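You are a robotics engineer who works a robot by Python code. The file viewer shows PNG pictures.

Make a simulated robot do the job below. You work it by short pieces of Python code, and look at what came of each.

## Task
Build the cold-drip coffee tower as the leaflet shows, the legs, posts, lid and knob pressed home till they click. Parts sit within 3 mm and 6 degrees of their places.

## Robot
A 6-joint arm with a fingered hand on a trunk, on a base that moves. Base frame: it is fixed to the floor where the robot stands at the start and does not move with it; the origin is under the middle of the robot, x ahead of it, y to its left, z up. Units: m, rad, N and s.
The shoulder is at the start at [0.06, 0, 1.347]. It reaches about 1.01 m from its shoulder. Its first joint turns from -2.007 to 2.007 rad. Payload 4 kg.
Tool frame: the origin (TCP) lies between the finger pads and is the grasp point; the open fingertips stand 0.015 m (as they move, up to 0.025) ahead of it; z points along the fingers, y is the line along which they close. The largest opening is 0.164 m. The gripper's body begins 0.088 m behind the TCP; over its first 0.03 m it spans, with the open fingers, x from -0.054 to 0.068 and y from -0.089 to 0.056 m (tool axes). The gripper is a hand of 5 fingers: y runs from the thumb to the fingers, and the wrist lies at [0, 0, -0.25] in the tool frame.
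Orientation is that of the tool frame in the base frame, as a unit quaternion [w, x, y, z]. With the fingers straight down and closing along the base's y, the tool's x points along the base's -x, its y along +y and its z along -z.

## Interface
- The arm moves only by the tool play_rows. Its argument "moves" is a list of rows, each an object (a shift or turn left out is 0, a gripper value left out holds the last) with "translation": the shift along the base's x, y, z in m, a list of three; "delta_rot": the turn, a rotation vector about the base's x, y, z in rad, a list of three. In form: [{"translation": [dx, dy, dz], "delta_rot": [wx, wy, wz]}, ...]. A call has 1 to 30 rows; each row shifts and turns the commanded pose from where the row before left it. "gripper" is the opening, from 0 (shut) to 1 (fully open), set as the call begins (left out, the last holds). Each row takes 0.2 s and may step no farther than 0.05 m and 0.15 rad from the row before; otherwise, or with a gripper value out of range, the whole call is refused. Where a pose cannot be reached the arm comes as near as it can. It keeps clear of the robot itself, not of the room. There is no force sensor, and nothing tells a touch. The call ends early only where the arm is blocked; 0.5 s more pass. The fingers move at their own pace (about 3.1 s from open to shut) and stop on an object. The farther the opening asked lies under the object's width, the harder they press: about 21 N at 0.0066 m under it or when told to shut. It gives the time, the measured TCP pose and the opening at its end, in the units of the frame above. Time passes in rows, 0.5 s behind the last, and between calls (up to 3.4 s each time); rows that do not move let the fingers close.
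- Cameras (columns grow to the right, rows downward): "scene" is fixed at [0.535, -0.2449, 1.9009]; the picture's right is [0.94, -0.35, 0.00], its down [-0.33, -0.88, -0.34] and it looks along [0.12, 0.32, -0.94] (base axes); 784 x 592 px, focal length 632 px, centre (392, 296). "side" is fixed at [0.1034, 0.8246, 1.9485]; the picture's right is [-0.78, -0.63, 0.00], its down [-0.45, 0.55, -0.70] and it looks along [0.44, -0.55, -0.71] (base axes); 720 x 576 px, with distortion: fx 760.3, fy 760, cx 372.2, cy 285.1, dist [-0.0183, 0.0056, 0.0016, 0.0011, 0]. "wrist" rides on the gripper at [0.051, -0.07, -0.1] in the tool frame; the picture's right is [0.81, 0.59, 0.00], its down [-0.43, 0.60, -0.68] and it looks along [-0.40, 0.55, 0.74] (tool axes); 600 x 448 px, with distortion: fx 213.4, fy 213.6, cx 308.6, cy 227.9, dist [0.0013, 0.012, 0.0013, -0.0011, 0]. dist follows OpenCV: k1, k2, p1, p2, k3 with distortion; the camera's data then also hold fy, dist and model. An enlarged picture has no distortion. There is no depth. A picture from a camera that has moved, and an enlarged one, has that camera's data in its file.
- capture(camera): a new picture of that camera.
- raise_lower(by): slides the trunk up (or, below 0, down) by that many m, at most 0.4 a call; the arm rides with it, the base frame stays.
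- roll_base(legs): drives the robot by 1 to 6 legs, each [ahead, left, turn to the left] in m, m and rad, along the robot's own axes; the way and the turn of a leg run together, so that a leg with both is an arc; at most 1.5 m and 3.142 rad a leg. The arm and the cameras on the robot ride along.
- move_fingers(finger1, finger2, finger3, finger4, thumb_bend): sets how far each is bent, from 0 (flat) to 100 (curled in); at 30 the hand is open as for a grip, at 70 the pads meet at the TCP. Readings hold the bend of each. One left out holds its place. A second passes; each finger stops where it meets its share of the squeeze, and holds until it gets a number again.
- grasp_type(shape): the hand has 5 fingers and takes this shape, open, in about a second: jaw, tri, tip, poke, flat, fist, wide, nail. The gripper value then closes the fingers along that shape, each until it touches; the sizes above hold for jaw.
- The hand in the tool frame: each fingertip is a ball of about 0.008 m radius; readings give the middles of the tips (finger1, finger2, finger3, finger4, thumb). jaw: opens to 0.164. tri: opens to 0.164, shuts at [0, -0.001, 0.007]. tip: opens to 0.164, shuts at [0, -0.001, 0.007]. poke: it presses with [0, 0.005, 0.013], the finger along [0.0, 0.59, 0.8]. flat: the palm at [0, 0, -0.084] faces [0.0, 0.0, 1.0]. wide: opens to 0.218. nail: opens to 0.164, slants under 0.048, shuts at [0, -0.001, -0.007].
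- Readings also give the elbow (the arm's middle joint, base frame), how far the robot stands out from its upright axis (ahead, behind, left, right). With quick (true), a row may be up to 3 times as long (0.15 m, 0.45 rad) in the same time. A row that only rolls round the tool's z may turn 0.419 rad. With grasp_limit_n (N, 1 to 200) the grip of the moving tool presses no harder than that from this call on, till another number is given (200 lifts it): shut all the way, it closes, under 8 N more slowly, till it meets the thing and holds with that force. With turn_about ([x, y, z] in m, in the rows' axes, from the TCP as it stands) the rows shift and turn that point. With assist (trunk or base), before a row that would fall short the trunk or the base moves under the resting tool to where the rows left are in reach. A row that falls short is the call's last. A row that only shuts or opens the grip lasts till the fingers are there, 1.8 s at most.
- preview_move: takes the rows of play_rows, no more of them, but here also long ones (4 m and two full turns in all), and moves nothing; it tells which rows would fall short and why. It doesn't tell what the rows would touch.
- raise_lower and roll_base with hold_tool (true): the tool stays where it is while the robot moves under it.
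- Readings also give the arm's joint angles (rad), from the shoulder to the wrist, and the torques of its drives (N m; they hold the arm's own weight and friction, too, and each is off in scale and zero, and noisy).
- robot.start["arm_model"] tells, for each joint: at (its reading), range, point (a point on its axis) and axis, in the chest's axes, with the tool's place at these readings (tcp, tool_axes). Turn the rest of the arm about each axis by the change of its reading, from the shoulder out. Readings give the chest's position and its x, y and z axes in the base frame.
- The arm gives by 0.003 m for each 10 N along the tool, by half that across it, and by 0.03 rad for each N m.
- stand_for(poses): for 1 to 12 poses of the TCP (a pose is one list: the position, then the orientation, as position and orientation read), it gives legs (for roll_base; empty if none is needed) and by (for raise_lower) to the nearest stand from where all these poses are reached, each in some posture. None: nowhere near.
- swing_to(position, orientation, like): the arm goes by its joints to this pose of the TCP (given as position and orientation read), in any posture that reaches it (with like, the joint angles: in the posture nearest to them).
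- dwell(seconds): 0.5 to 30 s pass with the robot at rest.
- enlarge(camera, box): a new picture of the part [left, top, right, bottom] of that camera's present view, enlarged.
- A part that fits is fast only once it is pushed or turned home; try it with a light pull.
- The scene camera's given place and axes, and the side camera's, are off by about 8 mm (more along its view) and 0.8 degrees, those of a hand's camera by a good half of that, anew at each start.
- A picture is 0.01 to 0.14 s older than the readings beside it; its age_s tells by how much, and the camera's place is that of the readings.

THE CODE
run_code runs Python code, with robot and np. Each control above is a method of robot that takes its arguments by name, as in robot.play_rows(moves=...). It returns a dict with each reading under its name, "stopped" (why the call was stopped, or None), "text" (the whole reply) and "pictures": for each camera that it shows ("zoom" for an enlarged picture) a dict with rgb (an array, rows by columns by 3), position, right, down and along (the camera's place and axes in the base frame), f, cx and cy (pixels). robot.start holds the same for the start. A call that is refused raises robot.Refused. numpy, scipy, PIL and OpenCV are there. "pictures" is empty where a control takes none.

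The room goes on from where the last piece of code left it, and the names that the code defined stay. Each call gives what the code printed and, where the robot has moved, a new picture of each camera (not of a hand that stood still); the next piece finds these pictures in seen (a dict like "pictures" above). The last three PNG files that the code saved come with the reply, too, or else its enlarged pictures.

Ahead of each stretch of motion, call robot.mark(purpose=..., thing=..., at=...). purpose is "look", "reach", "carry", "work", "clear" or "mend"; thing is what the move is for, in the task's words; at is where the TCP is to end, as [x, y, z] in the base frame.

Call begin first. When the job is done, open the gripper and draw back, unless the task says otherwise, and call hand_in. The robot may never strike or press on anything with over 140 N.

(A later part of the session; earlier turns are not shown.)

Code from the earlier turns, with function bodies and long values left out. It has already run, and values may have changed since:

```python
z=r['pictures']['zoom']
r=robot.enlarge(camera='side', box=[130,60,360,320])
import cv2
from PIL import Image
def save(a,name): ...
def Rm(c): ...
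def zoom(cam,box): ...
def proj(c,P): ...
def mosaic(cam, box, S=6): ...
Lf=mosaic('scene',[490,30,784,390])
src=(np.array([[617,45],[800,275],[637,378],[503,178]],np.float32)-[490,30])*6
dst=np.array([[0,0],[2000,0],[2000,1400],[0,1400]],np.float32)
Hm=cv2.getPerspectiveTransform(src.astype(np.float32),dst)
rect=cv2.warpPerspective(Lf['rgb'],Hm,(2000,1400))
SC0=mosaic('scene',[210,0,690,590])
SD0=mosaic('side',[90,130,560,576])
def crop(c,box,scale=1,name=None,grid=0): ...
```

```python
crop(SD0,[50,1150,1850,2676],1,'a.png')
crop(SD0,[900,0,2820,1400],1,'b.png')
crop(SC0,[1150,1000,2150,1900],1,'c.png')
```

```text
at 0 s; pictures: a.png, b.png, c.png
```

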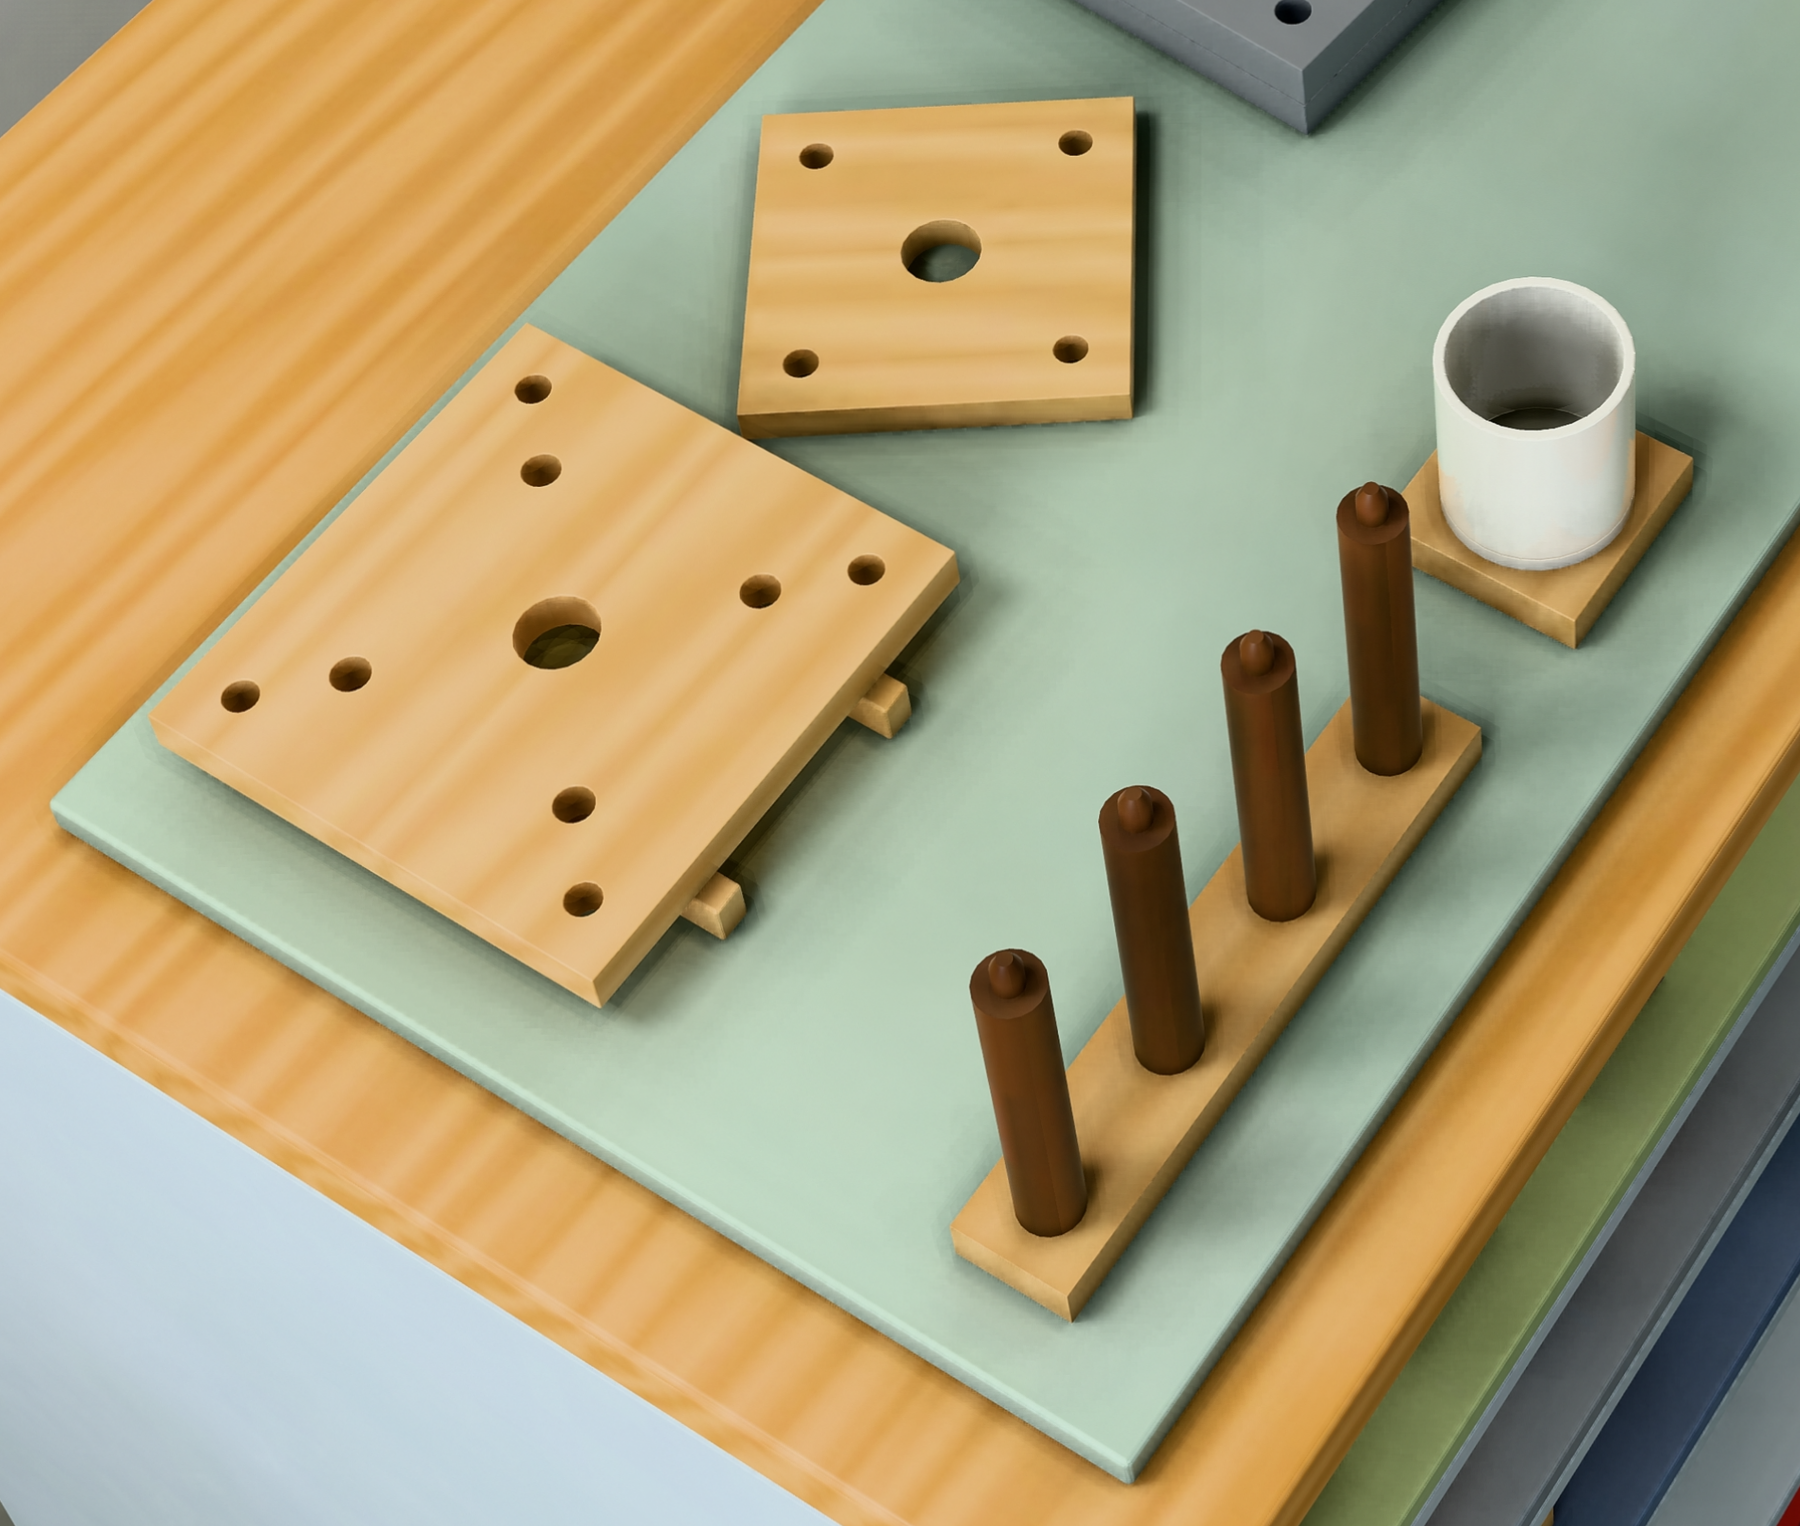

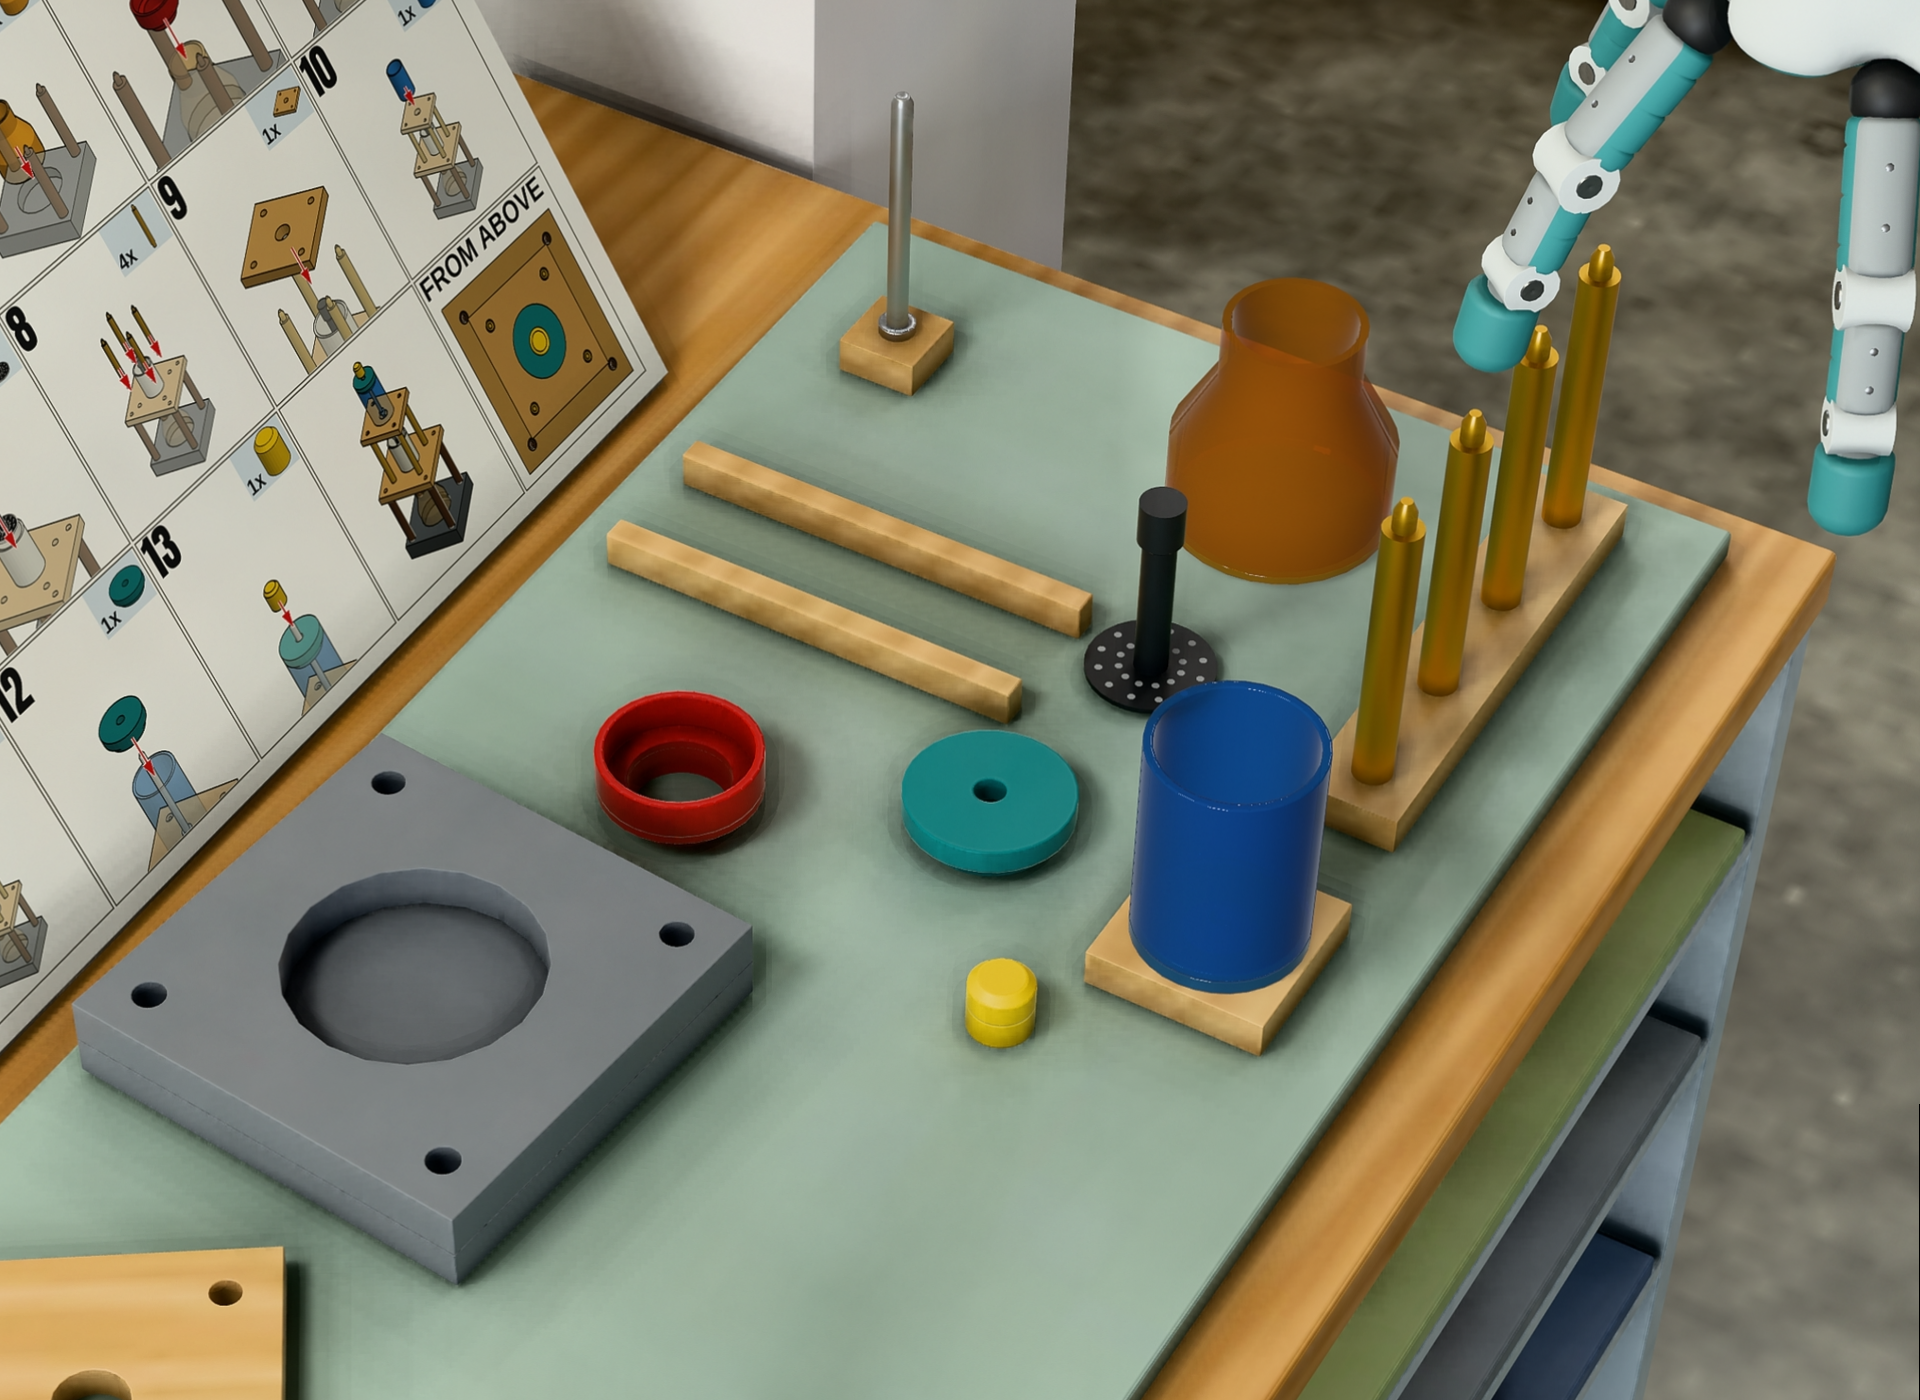

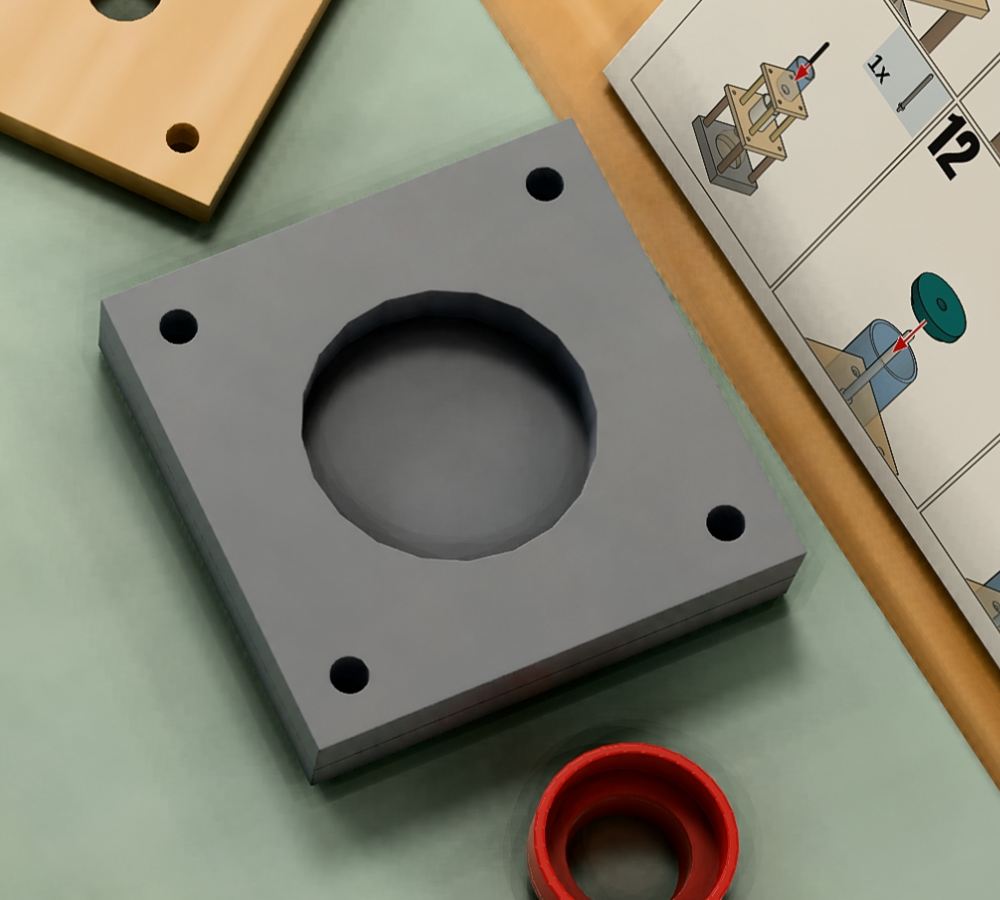

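```python
from scipy.optimize import least_squares
from scipy.spatial.transform import Rotation as Rot
from scipy.ndimage import map_coordinates, gaussian_filter
np.set_printoptions(precision=4,suppress=True,linewidth=160)
sa=np.array([0,200]);sb=np.array([1000,1650]);sc=np.array([1150,1000]);da=np.array([50,1150]);db=np.array([900,0])
pts={
'bA':(sc+(178,326),db+(443,1160)),'bB':(sc+(544,184),db+(149,994)),'bC':(sc+(726,523),db+(388,783)),'bD':(sc+(349,675),db+(676,934)),
'bcA':(sc+(101,302),db+(453,1218)),'bcB':(sc+(571,118),db+(73,1002)),'bcC':(sc+(806,552),db+(383,733)),'bcD':(sc+(319,750),db+(752,926)),
'mA':(sa+(775,289),da+(583,899)),'mB':(sa+(1102,146),da+(240,696)),'mC':(sa+(1277,416),da+(532,388)),'mD':(sa+(942,568),da+(866,570)),
'miA':(sa+(860,311),da+(573,804)),'miB':(sa+(1075,216),da+(350,674)),'miC':(sa+(1189,394),da+(540,470)),'miD':(sa+(970,492),da+(760,591)),'m0':(sa+(1024,352),da+(557,632)),
'mcA':(sa+(705,274),da+(597,982)),'mcB':(sa+(1127,89),da+(149,715)),'mcC':(sa+(1351,435),da+(527,323)),'mcD':(sa+(919,632),da+(955,551)),
't1':(sa+(1219,642),da+(800,363)),'t2':(sa+(1443,740),da+(816,156)),'t3':(sa+(1332,938),da+(1075,143)),'t4':(sa+(1105,835),da+(1070,349)),'t0':(sa+(1275,787),da+(941,251)),
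'tc1':(sa+(1195,580),da+(737,415)),'tc2':(sa+(1517,719),da+(762,115)),'tc3':(sa+(1359,1005),da+(1134,96)),'tc4':(sa+(1031,858),da+(1131,395)),
'L1':(sa+(280,253),da+(1005,955)),'L2':(sa+(352,384),da+(1135,791)),'L3':(sa+(426,519),da+(1256,635)),'L4':(sa+(502,656),da+(1370,486)),
'P1':(sb+(404,851),db+(1407,501)),'P2':(sb+(513,1047),db+(1475,413)),'P3':(sb+(624,1250),db+(1541,329)),'P4':(sb+(740,1461),db+(1603,248)),
'rod':(sb+(1584,817),db+(903,95)),'filt':(sb+(751,777),db+(1163,503)),'lid':(sb+(573,489),db+(990,790)),'knob':(sb+(287,323),db+(1002,977)),
'matA':(sa+(179,498),da+(1130,1467)),'matB':(sa+(1151,75),da+(51,802)),'matC':(sb+(1735,1040),db+(877,222)),'matD':(sb+(575,1708),db+(1728,531)),
'cup':(sa+(703,1001),da+(1534,358)),'tank':(sb+(253,532),db+(1237,746)),'fun':(sb+(785,189),db+(680,751)),'car':(sb+(970,1132),db+(1296,322)),
}
def ray(c,uv):
    d=np.array([(uv[0]+.5-c['cx'])/c['f'],(uv[1]+.5-c['cy'])/c['f'],1.0])@Rm(c); return d/np.linalg.norm(d)
def tri(obs):
    A=np.zeros((3,3));b=np.zeros(3)
    for c,uv in obs:
        d=ray(c,uv);M=np.eye(3)-np.outer(d,d);A+=M;b+=M@c['position']
    P=np.linalg.solve(A,b)
    return P,[np.linalg.norm(np.cross(P-c['position'],ray(c,uv))) for c,uv in obs]
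for k,(a,b) in pts.items():
    P,e=tri([(SC0,a),(SD0,b)]);print(k,P,np.round(e[0]*1000,1))
```

```text
bA [0.7605 0.1823 0.9306] 4.7
bB [0.8763 0.1881 0.9311] 3.9
bC [0.8813 0.0727 0.9328] 3.7
bD [0.7655 0.067  0.9324] 4.4
bcA [0.743  0.1972 0.93  ] 4.6
bcB [0.8922 0.2052 0.931 ] 3.8
bcC [0.898  0.0568 0.9337] 3.8
bcD [0.7493 0.0495 0.9325] 4.6
mA [0.7063 0.516  0.9195] 5.6
mB [0.8217 0.5317 0.9203] 4.8
mC [0.8364 0.4161 0.9228] 4.4
mD [0.721  0.4004 0.9217] 5.3
miA [0.7287 0.4988 0.92  ] 5.3
miB [0.8042 0.5091 0.9206] 4.9
miC [0.8139 0.4333 0.9221] 4.6
miD [0.7382 0.4231 0.9218] 5.2
m0 [0.7713 0.4659 0.9211] 5.1
mcA [0.6872 0.5296 0.9181] 6.3
mcB [0.8368 0.5503 0.9193] 5.2
mcC [0.855  0.4016 0.9228] 4.6
mcD [0.7066 0.3812 0.9221] 5.6
t1 [0.7947 0.3561 0.9073] 4.7
t2 [0.8457 0.3001 0.9085] 4.3
t3 [0.7893 0.2487 0.909 ] 4.6
t4 [0.7382 0.3047 0.9079] 5.1
t0 [0.792  0.3024 0.9082] 4.9
tc1 [0.7958 0.3798 0.9065] 4.8
tc2 [0.8695 0.2991 0.9087] 4.1
tc3 [0.7881 0.2248 0.9098] 4.9
tc4 [0.7145 0.3053 0.9069] 5.7
L1 [0.5613 0.4964 1.0215] 5.8
L2 [0.5676 0.4466 1.0222] 5.9
L3 [0.5741 0.3969 1.0229] 5.7
L4 [0.5807 0.3474 1.0243] 5.5
P1 [ 0.644  -0.1445  1.0339] 4.6
P2 [ 0.6506 -0.1933  1.0347] 4.6
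P3 [ 0.6568 -0.2419  1.0357] 4.5
P4 [ 0.6633 -0.2906  1.0365] 4.3
rod [ 0.9053 -0.2293  1.0243] 2.2
filt [ 0.7371 -0.1506  0.9802] 4.2
lid [ 0.7366 -0.0578  0.9192] 4.7
knob [0.6811 0.0103 0.9221] 5.2
matA [0.5081 0.5295 0.888 ] 7.8
matB [0.8554 0.5764 0.8907] 5.0
matC [ 0.9641 -0.2914  0.907 ] 2.7
matD [ 0.622  -0.3356  0.9067] 5.4
cup [0.6026 0.2599 0.9692] 5.9
tank [ 0.6431 -0.0554  0.9952] 4.8
fun [ 0.8214 -0.0022  0.9276] 4.1
car [ 0.7495 -0.245   0.9917] 3.8
at 0 s; pictures: none, as the robot has not moved
```

```python
W0=mosaic('wrist',[60,20,520,360])
print(W0['rgb'].shape,{k:v for k,v in W0.items() if k!='rgb'})
crop(W0,[0,0,2760,2040],0.7,'a.png')
HS0=mosaic('scene',[250,300,450,530]); save(HS0['rgb'],'b.png')
HD0=mosaic('side',[470,60,640,230]); save(HD0['rgb'],'c.png')
```

```text
(2040, 2760, 3) {'position': array([ 0.4497, -0.2021,  1.2827]), 'right': array([-0.809 ,  0.5878, -0.0009]), 'down': array([0.4327, 0.5966, 0.6759]), 'along': array([ 0.3977,  0.5464, -0.7371]), 'f': 1280.4, 'cx': 1491.6000000000001, 'cy': 1247.4}
at 0 s; pictures: a.png, b.png, c.png
```

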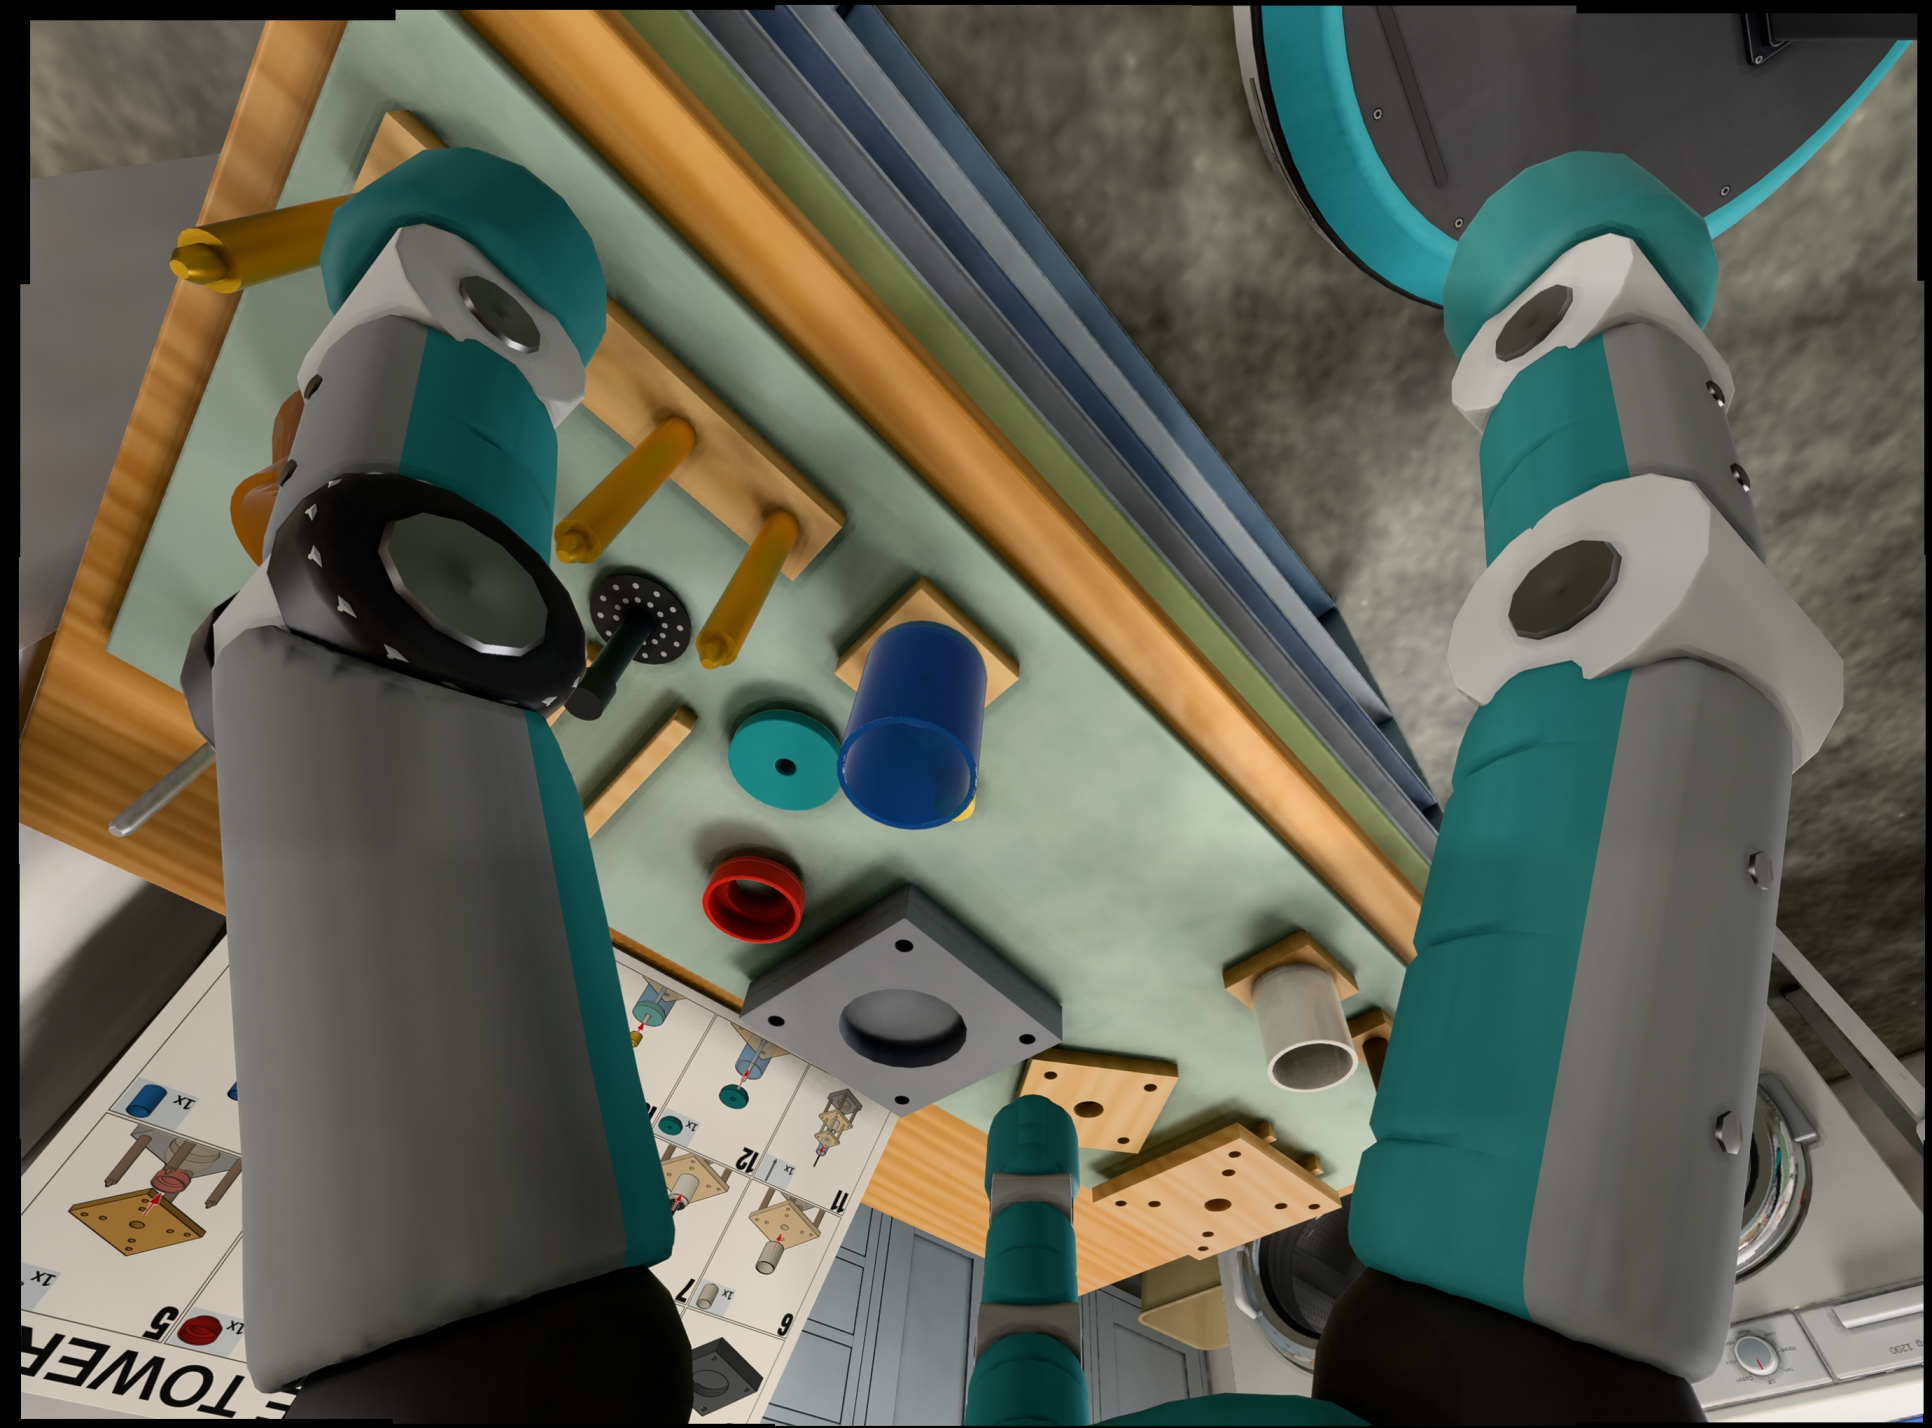

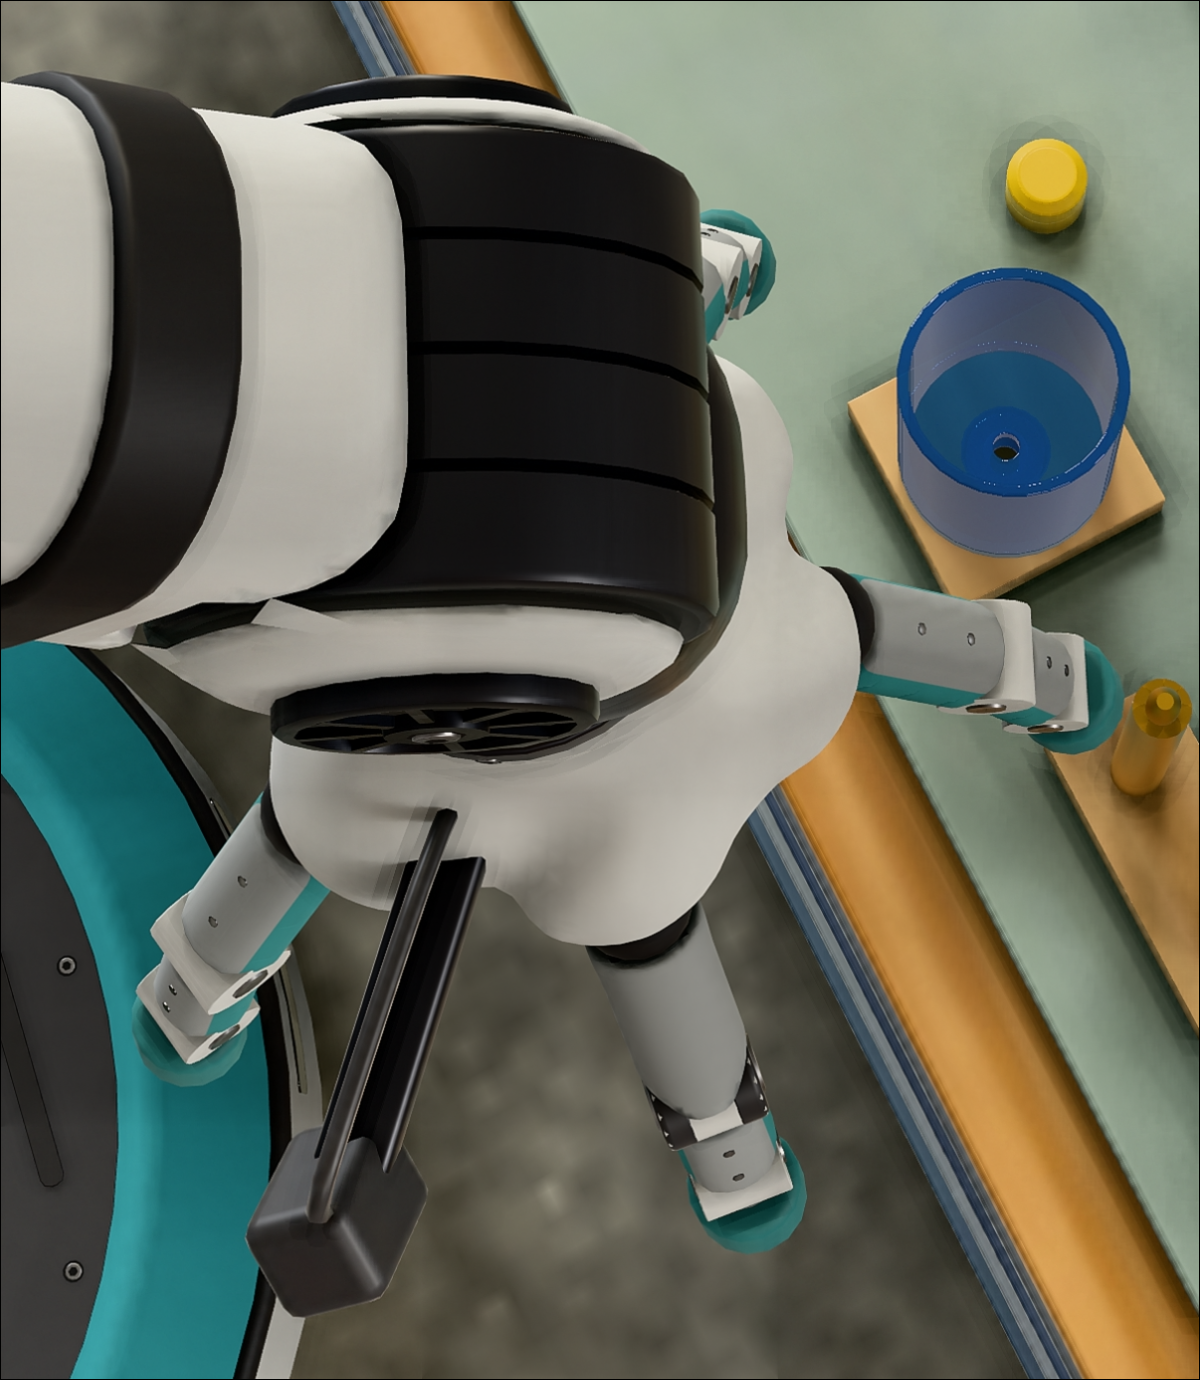

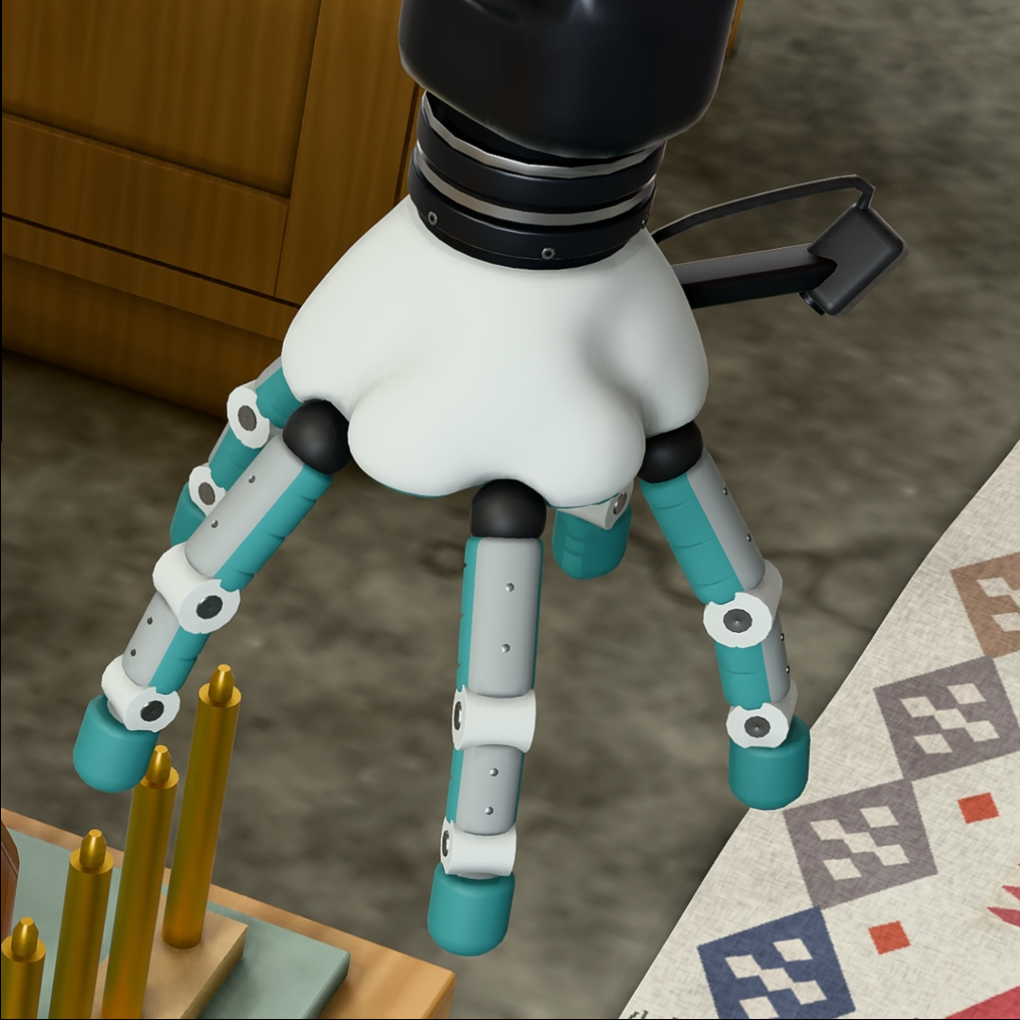

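```python
def hit(c,uv,z):
    d=ray(c,uv); return c['position']+d*(z-c['position'][2])/d[2]
def pj(c,P): return proj(c,P)-0.5   # index coordinates
def circ(P,r,n=72,ax=None):
    t=np.linspace(0,2*np.pi,n,endpoint=False)
    return np.array(P)+r*np.stack([np.cos(t),np.sin(t),0*t],1)
def samp(c,uv):
    a=c['rgb']; uv=np.asarray(uv); sh=uv.shape[:-1]; u=uv.reshape(-1,2)
    x0=int(max(0,np.floor(u[:,0].min())-6));y0=int(max(0,np.floor(u[:,1].min())-6))
    x1=int(np.ceil(u[:,0].max())+7);y1=int(np.ceil(u[:,1].max())+7)
    sub=a[y0:max(y1,y0+2),x0:max(x1,x0+2)].astype(np.float32)
    if sub.shape[0]<2 or sub.shape[1]<2: return np.zeros(sh+(3,))
    sub=gaussian_filter(sub,(0.7,0.7,0))
    return np.stack([map_coordinates(sub[...,k],[u[:,1]-y0,u[:,0]-x0],order=1,mode='nearest') for k in range(3)],-1).reshape(sh+(3,))
def fitcirc(c,uv,z,r,win=(4,2.5),fixr=False,arc=None,n=72,sign=0):
    P=hit(c,uv,z); P=P.copy()
    for w in win:
        C=circ(P,r,n); e=pj(c,C); nrm=pj(c,circ(P,r*1.01,n))-e
        tg=np.roll(e,-1,0)-np.roll(e,1,0); nn=np.stack([tg[:,1],-tg[:,0]],1); nn/=np.linalg.norm(nn,axis=1)[:,None]
        nn*=np.sign((nn*nrm).sum(1))[:,None]
        s=np.arange(-w-1,w+1.01,0.25)
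        I=samp(c,e[:,None,:]+s[None,:,None]*nn[:,None,:])
        D=I[:,8:]-I[:,:-8] if False else I[:,6:]-I[:,:-6]
        g=np.linalg.norm(D,axis=2)
        if sign: g=np.maximum(0,sign*D.sum(2))
        sm=s[3:-3]; j=g.argmax(1); gm=g.max(1)
        ok=(j>0)&(j<len(sm)-1)&(gm>6)
        if arc is not None: ok&=arc(C-P,e)
        jj=np.clip(j,1,len(sm)-2); i=np.arange(n)
        den=g[i,jj-1]-2*g[i,jj]+g[i,jj+1]; off=np.where(den<-1e-6,0.5*(g[i,jj-1]-g[i,jj+1])/np.minimum(den,-1e-6),0)
        E=(e+(sm[jj]+off*0.25)[:,None]*nn)[ok]
        if len(E)<8: return None
        Q=np.array([hit(c,p,z) for p in E]); px=np.linalg.norm(P-c['position'])/c['f']
        f=lambda x:(np.hypot(Q[:,0]-x[0],Q[:,1]-x[1])-(r if fixr else x[2]))/px
        so=least_squares(f,[P[0],P[1],r],loss='cauchy',f_scale=0.4,x_scale=1e-3)
        P[:2]=so.x[:2]; r=r if fixr else so.x[2]
    return dict(uv=pj(c,P)[0],r=r,P=P,n=len(E),res=np.median(np.abs(so.fun)),E=E)
wpts={'bD':(904,945),'bA':(1027,1039),'bC':(776,1021),'bB':(902,1100),'t3':(1050,1075),'t4':(1150,1087),'t1':(1123,1140),'t0':(1088,1109),
'mD':(1234,1154),'miD':(1228,1172),'m0':(1217,1205),'mC':(1120,1203),'miC':(1154,1204),'mA':(1314,1206),'miA':(1281,1206),'mB':(1203,1248),'miB':(1208,1234),
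'lid':(785,766),'P4':(181,268),'P2':(568,551),'P1':(709,662),'rod':(117,830),'filt':(584,704),'cup':(1311,1066),'fun':(753,908),'tank':(908,773)}
R0={}
for k in pts:
    if k in('bA','bB','bC','bD'): R0[k]=0.0052
    elif k in('mA','mB','mC','mD','t1','t2','t3','t4'): R0[k]=0.0046
    elif k[:2]=='mi': R0[k]=0.005
    elif k in('m0','t0'): R0[k]=0.0108
    elif k[0] in 'LP': R0[k]=0.0021
R0.update(lid=0.0052,cup=0.0255,tank=0.028,fun=0.0275,filt=0.0078,rod=0.0022,knob=0.008)
X0={k:tri([(SC0,a),(SD0,b)])[0] for k,(a,b) in pts.items()}
OBS={'SC0':{}, 'SD0':{}, 'W0':{}}
for nm,c,d in (('SC0',SC0,{k:v[0] for k,v in pts.items()}),('SD0',SD0,{k:v[1] for k,v in pts.items()}),('W0',W0,{k:np.array(v)/0.7 for k,v in wpts.items()})):
    s=''
    for k,uv in d.items():
        if k in R0:
            f=fitcirc(c,uv,X0[k][2],R0[k],win=(3,2) if R0[k]<0.003 else (4,2.5))
            if f is None: s+=f'{k}:none ';OBS[nm][k]=(np.array(uv,float),2.0);continue
            s+=f"{k}:d{np.linalg.norm(f['uv']-uv):.1f} r{f['r']*1000:.2f} e{f['res']:.2f}| "
            OBS[nm][k]=(f['uv'],0.4 if f['res']<0.25 else 1.0)
        else: OBS[nm][k]=(np.array(uv,float),1.2 if k[:3]!='mat' and k!='car' else 3)
    print(nm,s)
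```

```text
SC0 bA:d0.3 r5.46 e0.11| bB:d0.3 r5.46 e0.12| bC:d0.7 r5.44 e0.12| bD:d0.4 r5.43 e0.15| mA:d0.7 r4.99 e0.15| mB:d0.2 r4.97 e0.12| mC:d0.5 r5.00 e0.14| mD:d0.3 r4.98 e0.10| miA:d0.1 r5.49 e0.14| miB:d0.6 r5.47 e0.14| miC:d0.4 r5.47 e0.19| miD:d0.9 r5.49 e0.18| m0:d0.5 r11.53 e0.22| t1:d0.3 r4.99 e0.17| t2:d0.4 r4.95 e0.14| t3:d0.4 r4.97 e0.15| t4:d0.8 r4.96 e0.10| t0:d0.6 r11.50 e0.23| L1:d0.3 r1.95 e0.11| L2:d0.4 r1.97 e0.11| L3:d1.1 r1.97 e0.10| L4:d0.4 r1.96 e0.09| P1:d0.9 r1.95 e0.06| P2:d0.4 r1.96 e0.05| P3:d0.0 r1.96 e0.05| P4:d0.5 r1.96 e0.05| rod:d2.3 r2.56 e0.21| filt:d0.2 r7.86 e0.10| lid:d0.7 r5.40 e0.14| knob:d0.6 r7.89 e0.19| cup:d1.1 r26.75 e0.20| tank:d1.4 r28.60 e0.26| fun:d1.8 r27.56 e0.28| 
SD0 bA:d0.7 r5.47 e0.14| bB:d0.7 r5.49 e0.10| bC:d0.5 r5.46 e0.12| bD:d0.3 r5.47 e0.09| mA:d0.4 r5.00 e0.13| mB:d0.2 r4.99 e0.10| mC:d1.1 r4.99 e0.14| mD:d0.5 r4.96 e0.13| miA:d0.5 r5.51 e0.14| miB:d0.2 r5.50 e0.10| miC:d0.5 r5.46 e0.15| miD:d0.2 r5.49 e0.14| m0:d0.7 r11.62 e0.20| t1:d0.3 r5.03 e0.08| t2:d0.2 r4.96 e0.09| t3:d0.5 r4.97 e0.16| t4:d0.2 r4.97 e0.14| t0:d0.6 r11.58 e0.16| L1:d2.9 r2.21 e0.39| L2:d2.8 r2.06 e0.31| L3:d1.9 r2.00 e0.15| L4:d2.0 r1.99 e0.11| P1:d0.5 r1.95 e0.07| P2:d0.2 r1.98 e0.09| P3:d0.6 r2.01 e0.11| P4:d0.9 r2.01 e0.09| rod:d2.2 r2.19 e0.27| filt:d1.0 r8.01 e0.11| lid:d0.6 r5.45 e0.16| knob:d0.5 r8.22 e0.43| cup:d1.1 r24.06 e0.16| tank:d5.6 r27.63 e0.64| fun:d2.5 r28.03 e0.26| 
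W0 bD:d0.7 r5.24 e0.11| bA:d0.4 r5.25 e0.09| bC:d0.5 r5.16 e0.12| bB:d0.6 r5.17 e0.11| t3:d0.5 r4.73 e0.09| t4:d0.5 r4.76 e0.10| t1:d0.4 r4.71 e0.09| t0:d0.6 r11.09 e0.14| mD:d0.7 r4.71 e0.09| miD:d0.8 r5.19 e0.11| m0:d0.9 r11.07 e0.11| mC:d1.1 r4.66 e0.09| miC:d0.7 r5.17 e0.12| mA:d0.4 r4.65 e0.10| miA:d0.5 r5.18 e0.08| mB:d0.5 r4.59 e0.11| miB:d0.4 r5.09 e0.10| lid:d1.2 r5.19 e0.08| P4:d2.8 r1.89 e0.08| P2:none P1:d1.5 r2.29 e0.22| rod:d2.5 r2.54 e0.27| filt:d2.4 r7.51 e0.08| cup:d1.5 r24.74 e0.42| fun:d3.7 r26.76 e0.21| tank:d3.8 r27.62 e0.22|
at 0 s; pictures: none, as the robot has not moved
```

```python
def q2R(q): return Rot.from_quat([q[1],q[2],q[3],q[0]]).as_matrix()
def R2q(R):
    q=Rot.from_matrix(R).as_quat(); return [float(q[3]),float(q[0]),float(q[1]),float(q[2])]
def pose(r): return np.array(r['position'],float),q2R(r['orientation'])
p0,Rt0=pose(robot.start)
print('wrist cam in tool',Rt0.T@(W0['position']-p0),'\n',Rm(W0)@Rt0)
def ortho(M):
    u,s,v=np.linalg.svd(M);return u@v
VIEWS={'SC0':dict(c=SC0,kind='scene'),'SD0':dict(c=SD0,kind='side'),'W0':dict(c=W0,kind='wrist',shot=0),
 'HS0':dict(c=HS0,kind='scene',shot=0),'HD0':dict(c=HD0,kind='side',shot=0)}
SHOTS={0:(p0,Rt0)}
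FA={1:-18,2:54,3:126,4:198,5:-90}
# hand observations: (view, finger, feature, uv, sigma)
HOBS=[]
for v,f,l in (('HS0',4,[(921,629),(970,638),(1049,662),(1067,670)]),('HS0',1,[(242,881),(213,921),(173,989),(166,1006)]),('HS0',5,[None,None,(729,1153),(738,1177)]),
  ('HD0',3,[(252,478),(214,524),(150,621),(134,652)]),('HD0',2,[(509,587),(505,648),(494,772),(489,811)]),('HD0',1,[(725,491),(750,539),(783,637),(788,669)]),
  ('W0',1,[np.array(p)/.7 for p in [(1726,1133),(1761,870),(1740,477),(1715,393)]]),('W0',5,[None,None,np.array((290,470))/.7,np.array((313,385))/.7])):
    for i,uv in enumerate(l):
        if uv is not None: HOBS.append((v,f,'s%d'%i,np.array(uv,float),1.5 if v!='W0' else 10))
HOBS+=[('HD0',2,'tip',np.array([469,915.]),3),('HD0',1,'tip',np.array([767,771.]),3),('HD0',3,'tip',np.array([111,753.]),3),('W0',3,'tip',np.array([1032,1141])/.7,8)]
HF={'s0':[0.068,-0.07],'s1':[0.078,-0.055],'s2':[0.093,-0.03],'s3':[0.096,-0.02],'tip':[0.09,0.006]}
LEVEL=[(['bA','bB','bC','bD','bcA','bcB','bcC','bcD'],1e-4),(['mA','mB','mC','mD','miA','miB','miC','miD','m0','mcA','mcB','mcC','mcD'],1e-4),(['t1','t2','t3','t4','t0','tc1','tc2','tc3','tc4'],1e-4),(['L1','L2','L3','L4'],1e-4),(['P1','P2','P3','P4'],1e-4),(['matA','matB','matC','matD'],5e-4)]
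CAL={'scene':np.zeros(6),'side':np.zeros(6),'wrist':np.zeros(6)}
SERR={}
X=dict(X0)
def corr(c,kind,cal=None,serr=None,tp=None):
    d=(cal or CAL)[kind]; R=ortho(Rm(c))  # rows = axes ; correction in camera axes
    R2=Rot.from_rotvec(d[3:]).as_matrix()@R; p=c['position']+d[:3]@R
    if serr is not None:
        dR=Rot.from_rotvec(serr[3:]).as_matrix(); p=tp+dR@(p-tp)+serr[:3]; R2=R2@dR.T
    o=dict(c); o.update(position=p,right=R2[0],down=R2[1],along=R2[2]); return o
def BA(verbose=True):
    global CAL,SERR,X,HF
    ks=[k for k in X if sum(k in OBS[v] for v in OBS)>0]; sh=list(SHOTS); hk=list(HF)
    x0=np.concatenate([CAL['scene'],CAL['side'],CAL['wrist']]+[SERR.get(s,np.zeros(6)) for s in sh]+[X[k] for k in ks]+[HF[k] for k in hk])
    def un(x):
        cal={'scene':x[:6],'side':x[6:12],'wrist':x[12:18]};i=18
        se={s:x[i+6*j:i+6*j+6] for j,s in enumerate(sh)};i+=6*len(sh)
        P={k:x[i+3*j:i+3*j+3] for j,k in enumerate(ks)};i+=3*len(ks)
        H={k:x[i+2*j:i+2*j+2] for j,k in enumerate(hk)}
        return cal,se,P,H
    def f(x,lab=None):
        cal,se,P,H=un(x);r=[]
        cams={}
        for v,V in VIEWS.items():
            cams[v]=corr(V['c'],V['kind'],cal,se[V['shot']],SHOTS[V['shot']][0]) if V['kind']=='wrist' else corr(V['c'],V['kind'],cal)
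        for v,o in OBS.items():
            kk=list(o)
            if not kk: continue
            e=(pj(cams[v],[P[k] for k in kk])-np.array([o[k][0] for k in kk]))
            r.append((e/np.array([o[k][1] for k in kk])[:,None]).ravel())
            if lab is not None: lab+= [(v,k,e[i],o[k][1]) for i,k in enumerate(kk)]
        for v,fi,ft,uv,sg in HOBS:
            s=VIEWS[v]['shot'];p,R=SHOTS[s];a=np.radians(FA[fi]);h=H[ft]
            Pw=p+se[s][:3]+Rot.from_rotvec(se[s][3:]).as_matrix()@R@np.array([h[0]*np.cos(a),h[0]*np.sin(a),h[1]])
            e=pj(cams[v],Pw)[0]-uv;r.append(e/sg)
            if lab is not None: lab.append((v,f'{fi}{ft}',e,sg))
        r.append((H['tip']-[0.09,0.0055])/[0.001,0.001])
        for g,sg in LEVEL:
            z=np.array([P[k][2] for k in g if k in P]);r.append((z-z.mean())/sg)
        for k in('scene','side'): r.append(cal[k]/[.006,.006,.012,.01,.01,.01])
        r.append(cal['wrist']/[.003,.003,.005,.006,.006,.006])
        for s in sh: r.append(se[s]/[.0004,.0004,.0004,.002,.002,.002])
        return np.concatenate(r)
    so=least_squares(f,x0,loss='soft_l1',f_scale=1.5,x_scale=1e-3)
    CAL,SERR,P,HF=un(so.x);X.update(P)
    lab=[];f(so.x,lab)
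    if verbose:
        print('cost',so.cost,'n',len(so.fun));
        for k in CAL: print(k,CAL[k][:3]*1000,np.degrees(CAL[k][3:]))
        for s in sh: print('shot',s,SERR[s][:3]*1000,np.degrees(SERR[s][3:]))
        print('big:',[(v,k,np.round(e,1).tolist()) for v,k,e,sg in lab if np.linalg.norm(e)/sg>2.5])
        cov=np.linalg.inv(so.jac.T@so.jac);sd=np.sqrt(np.diag(cov));_,_,Ps,_=un(sd)
        print('sd',{k:Ps[k]*1000 for k in('bA','L1','P4')})
BA()
print(HF)
for k in X: print(k,X[k])
```

```text
wrist cam in tool [ 0.0533 -0.0702 -0.1004] 
 [[ 0.8078  0.5894  0.0037]
 [-0.4325  0.5971 -0.6756]
 [-0.4003  0.5441  0.7374]]
cost 47.33183311718149 n 384
scene [-8.5262 11.2216 -5.5435] [ 0.1837  0.8094 -0.164 ]
side [5.6054 1.113  8.5296] [ 0.4682 -0.3124 -0.1746]
wrist [ 0.2492 -1.3286 -3.9503] [ 0.2675 -0.2048  0.1802]
shot 0 [0.0517 0.0352 0.0145] [-0.0628 -0.0285 -0.0108]
big: [('SC0', 'mcA', [-3.4, 0.6]), ('SD0', 'tank', [4.5, 0.9]), ('W0', 'P2', [-6.1, 6.8]), ('W0', 'P1', [-0.3, 1.2]), ('W0', 'cup', [2.9, 1.3])]
sd {'bA': array([1.9797, 2.5205, 2.358 ]), 'L1': array([1.3891, 4.8464, 1.7544]), 'P4': array([1.2476, 1.3941, 1.743 ])}
{'s0': array([ 0.0633, -0.0776]), 's1': array([ 0.0719, -0.0652]), 's2': array([ 0.0863, -0.0374]), 's3': array([ 0.0899, -0.0279]), 'tip': array([0.0913, 0.0054])}
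bA [0.739  0.1807 0.9238]
bB [0.8546 0.1861 0.9237]
bC [0.86   0.0706 0.9237]
bD [0.7444 0.0651 0.9237]
bcA [0.7214 0.1956 0.9237]
bcB [0.8703 0.203  0.9237]
bcC [0.8771 0.0544 0.9237]
bcD [0.7283 0.0475 0.9237]
mA [0.6833 0.5131 0.9198]
mB [0.798  0.5281 0.9199]
mC [0.8131 0.4134 0.9198]
mD [0.6985 0.3983 0.9198]
miA [0.7057 0.4959 0.9199]
miB [0.7809 0.5057 0.9199]
miC [0.7908 0.4306 0.9199]
miD [0.7156 0.4207 0.9199]
m0 [0.7483 0.4632 0.9199]
mcA [0.6637 0.5266 0.9198]
mcB [0.8125 0.5464 0.9198]
mcC [0.8318 0.399  0.9198]
mcD [0.6842 0.3792 0.9199]
t1 [0.7719 0.354  0.9039]
t2 [0.823  0.298  0.9039]
t3 [0.7671 0.2469 0.9039]
t4 [0.7159 0.3029 0.9039]
t0 [0.7695 0.3005 0.9039]
tc1 [0.7728 0.3775 0.9039]
tc2 [0.8467 0.2969 0.9039]
tc3 [0.766  0.223  0.9039]
tc4 [0.692  0.3037 0.9039]
L1 [0.5401 0.4947 1.022 ]
L2 [0.5466 0.4453 1.0219]
L3 [0.5531 0.3958 1.0219]
L4 [0.5596 0.3464 1.0219]
P1 [ 0.6249 -0.1481  1.0214]
P2 [ 0.6314 -0.1976  1.0214]
P3 [ 0.638  -0.247   1.0214]
P4 [ 0.6446 -0.2965  1.0215]
rod [ 0.888  -0.2342  1.0084]
filt [ 0.7176 -0.1543  0.9676]
lid [ 0.7161 -0.0606  0.9079]
knob [0.6601 0.0082 0.913 ]
matA [0.486  0.5269 0.8908]
matB [0.831  0.5722 0.8909]
matC [ 0.9451 -0.2968  0.8908]
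matD [ 0.6018 -0.3417  0.8908]
cup [0.5813 0.2588 0.9657]
tank [ 0.6233 -0.0576  0.9852]
fun [ 0.801  -0.0045  0.9178]
car [ 0.7307 -0.2501  0.9766]
at 0 s; pictures: none, as the robot has not moved
```

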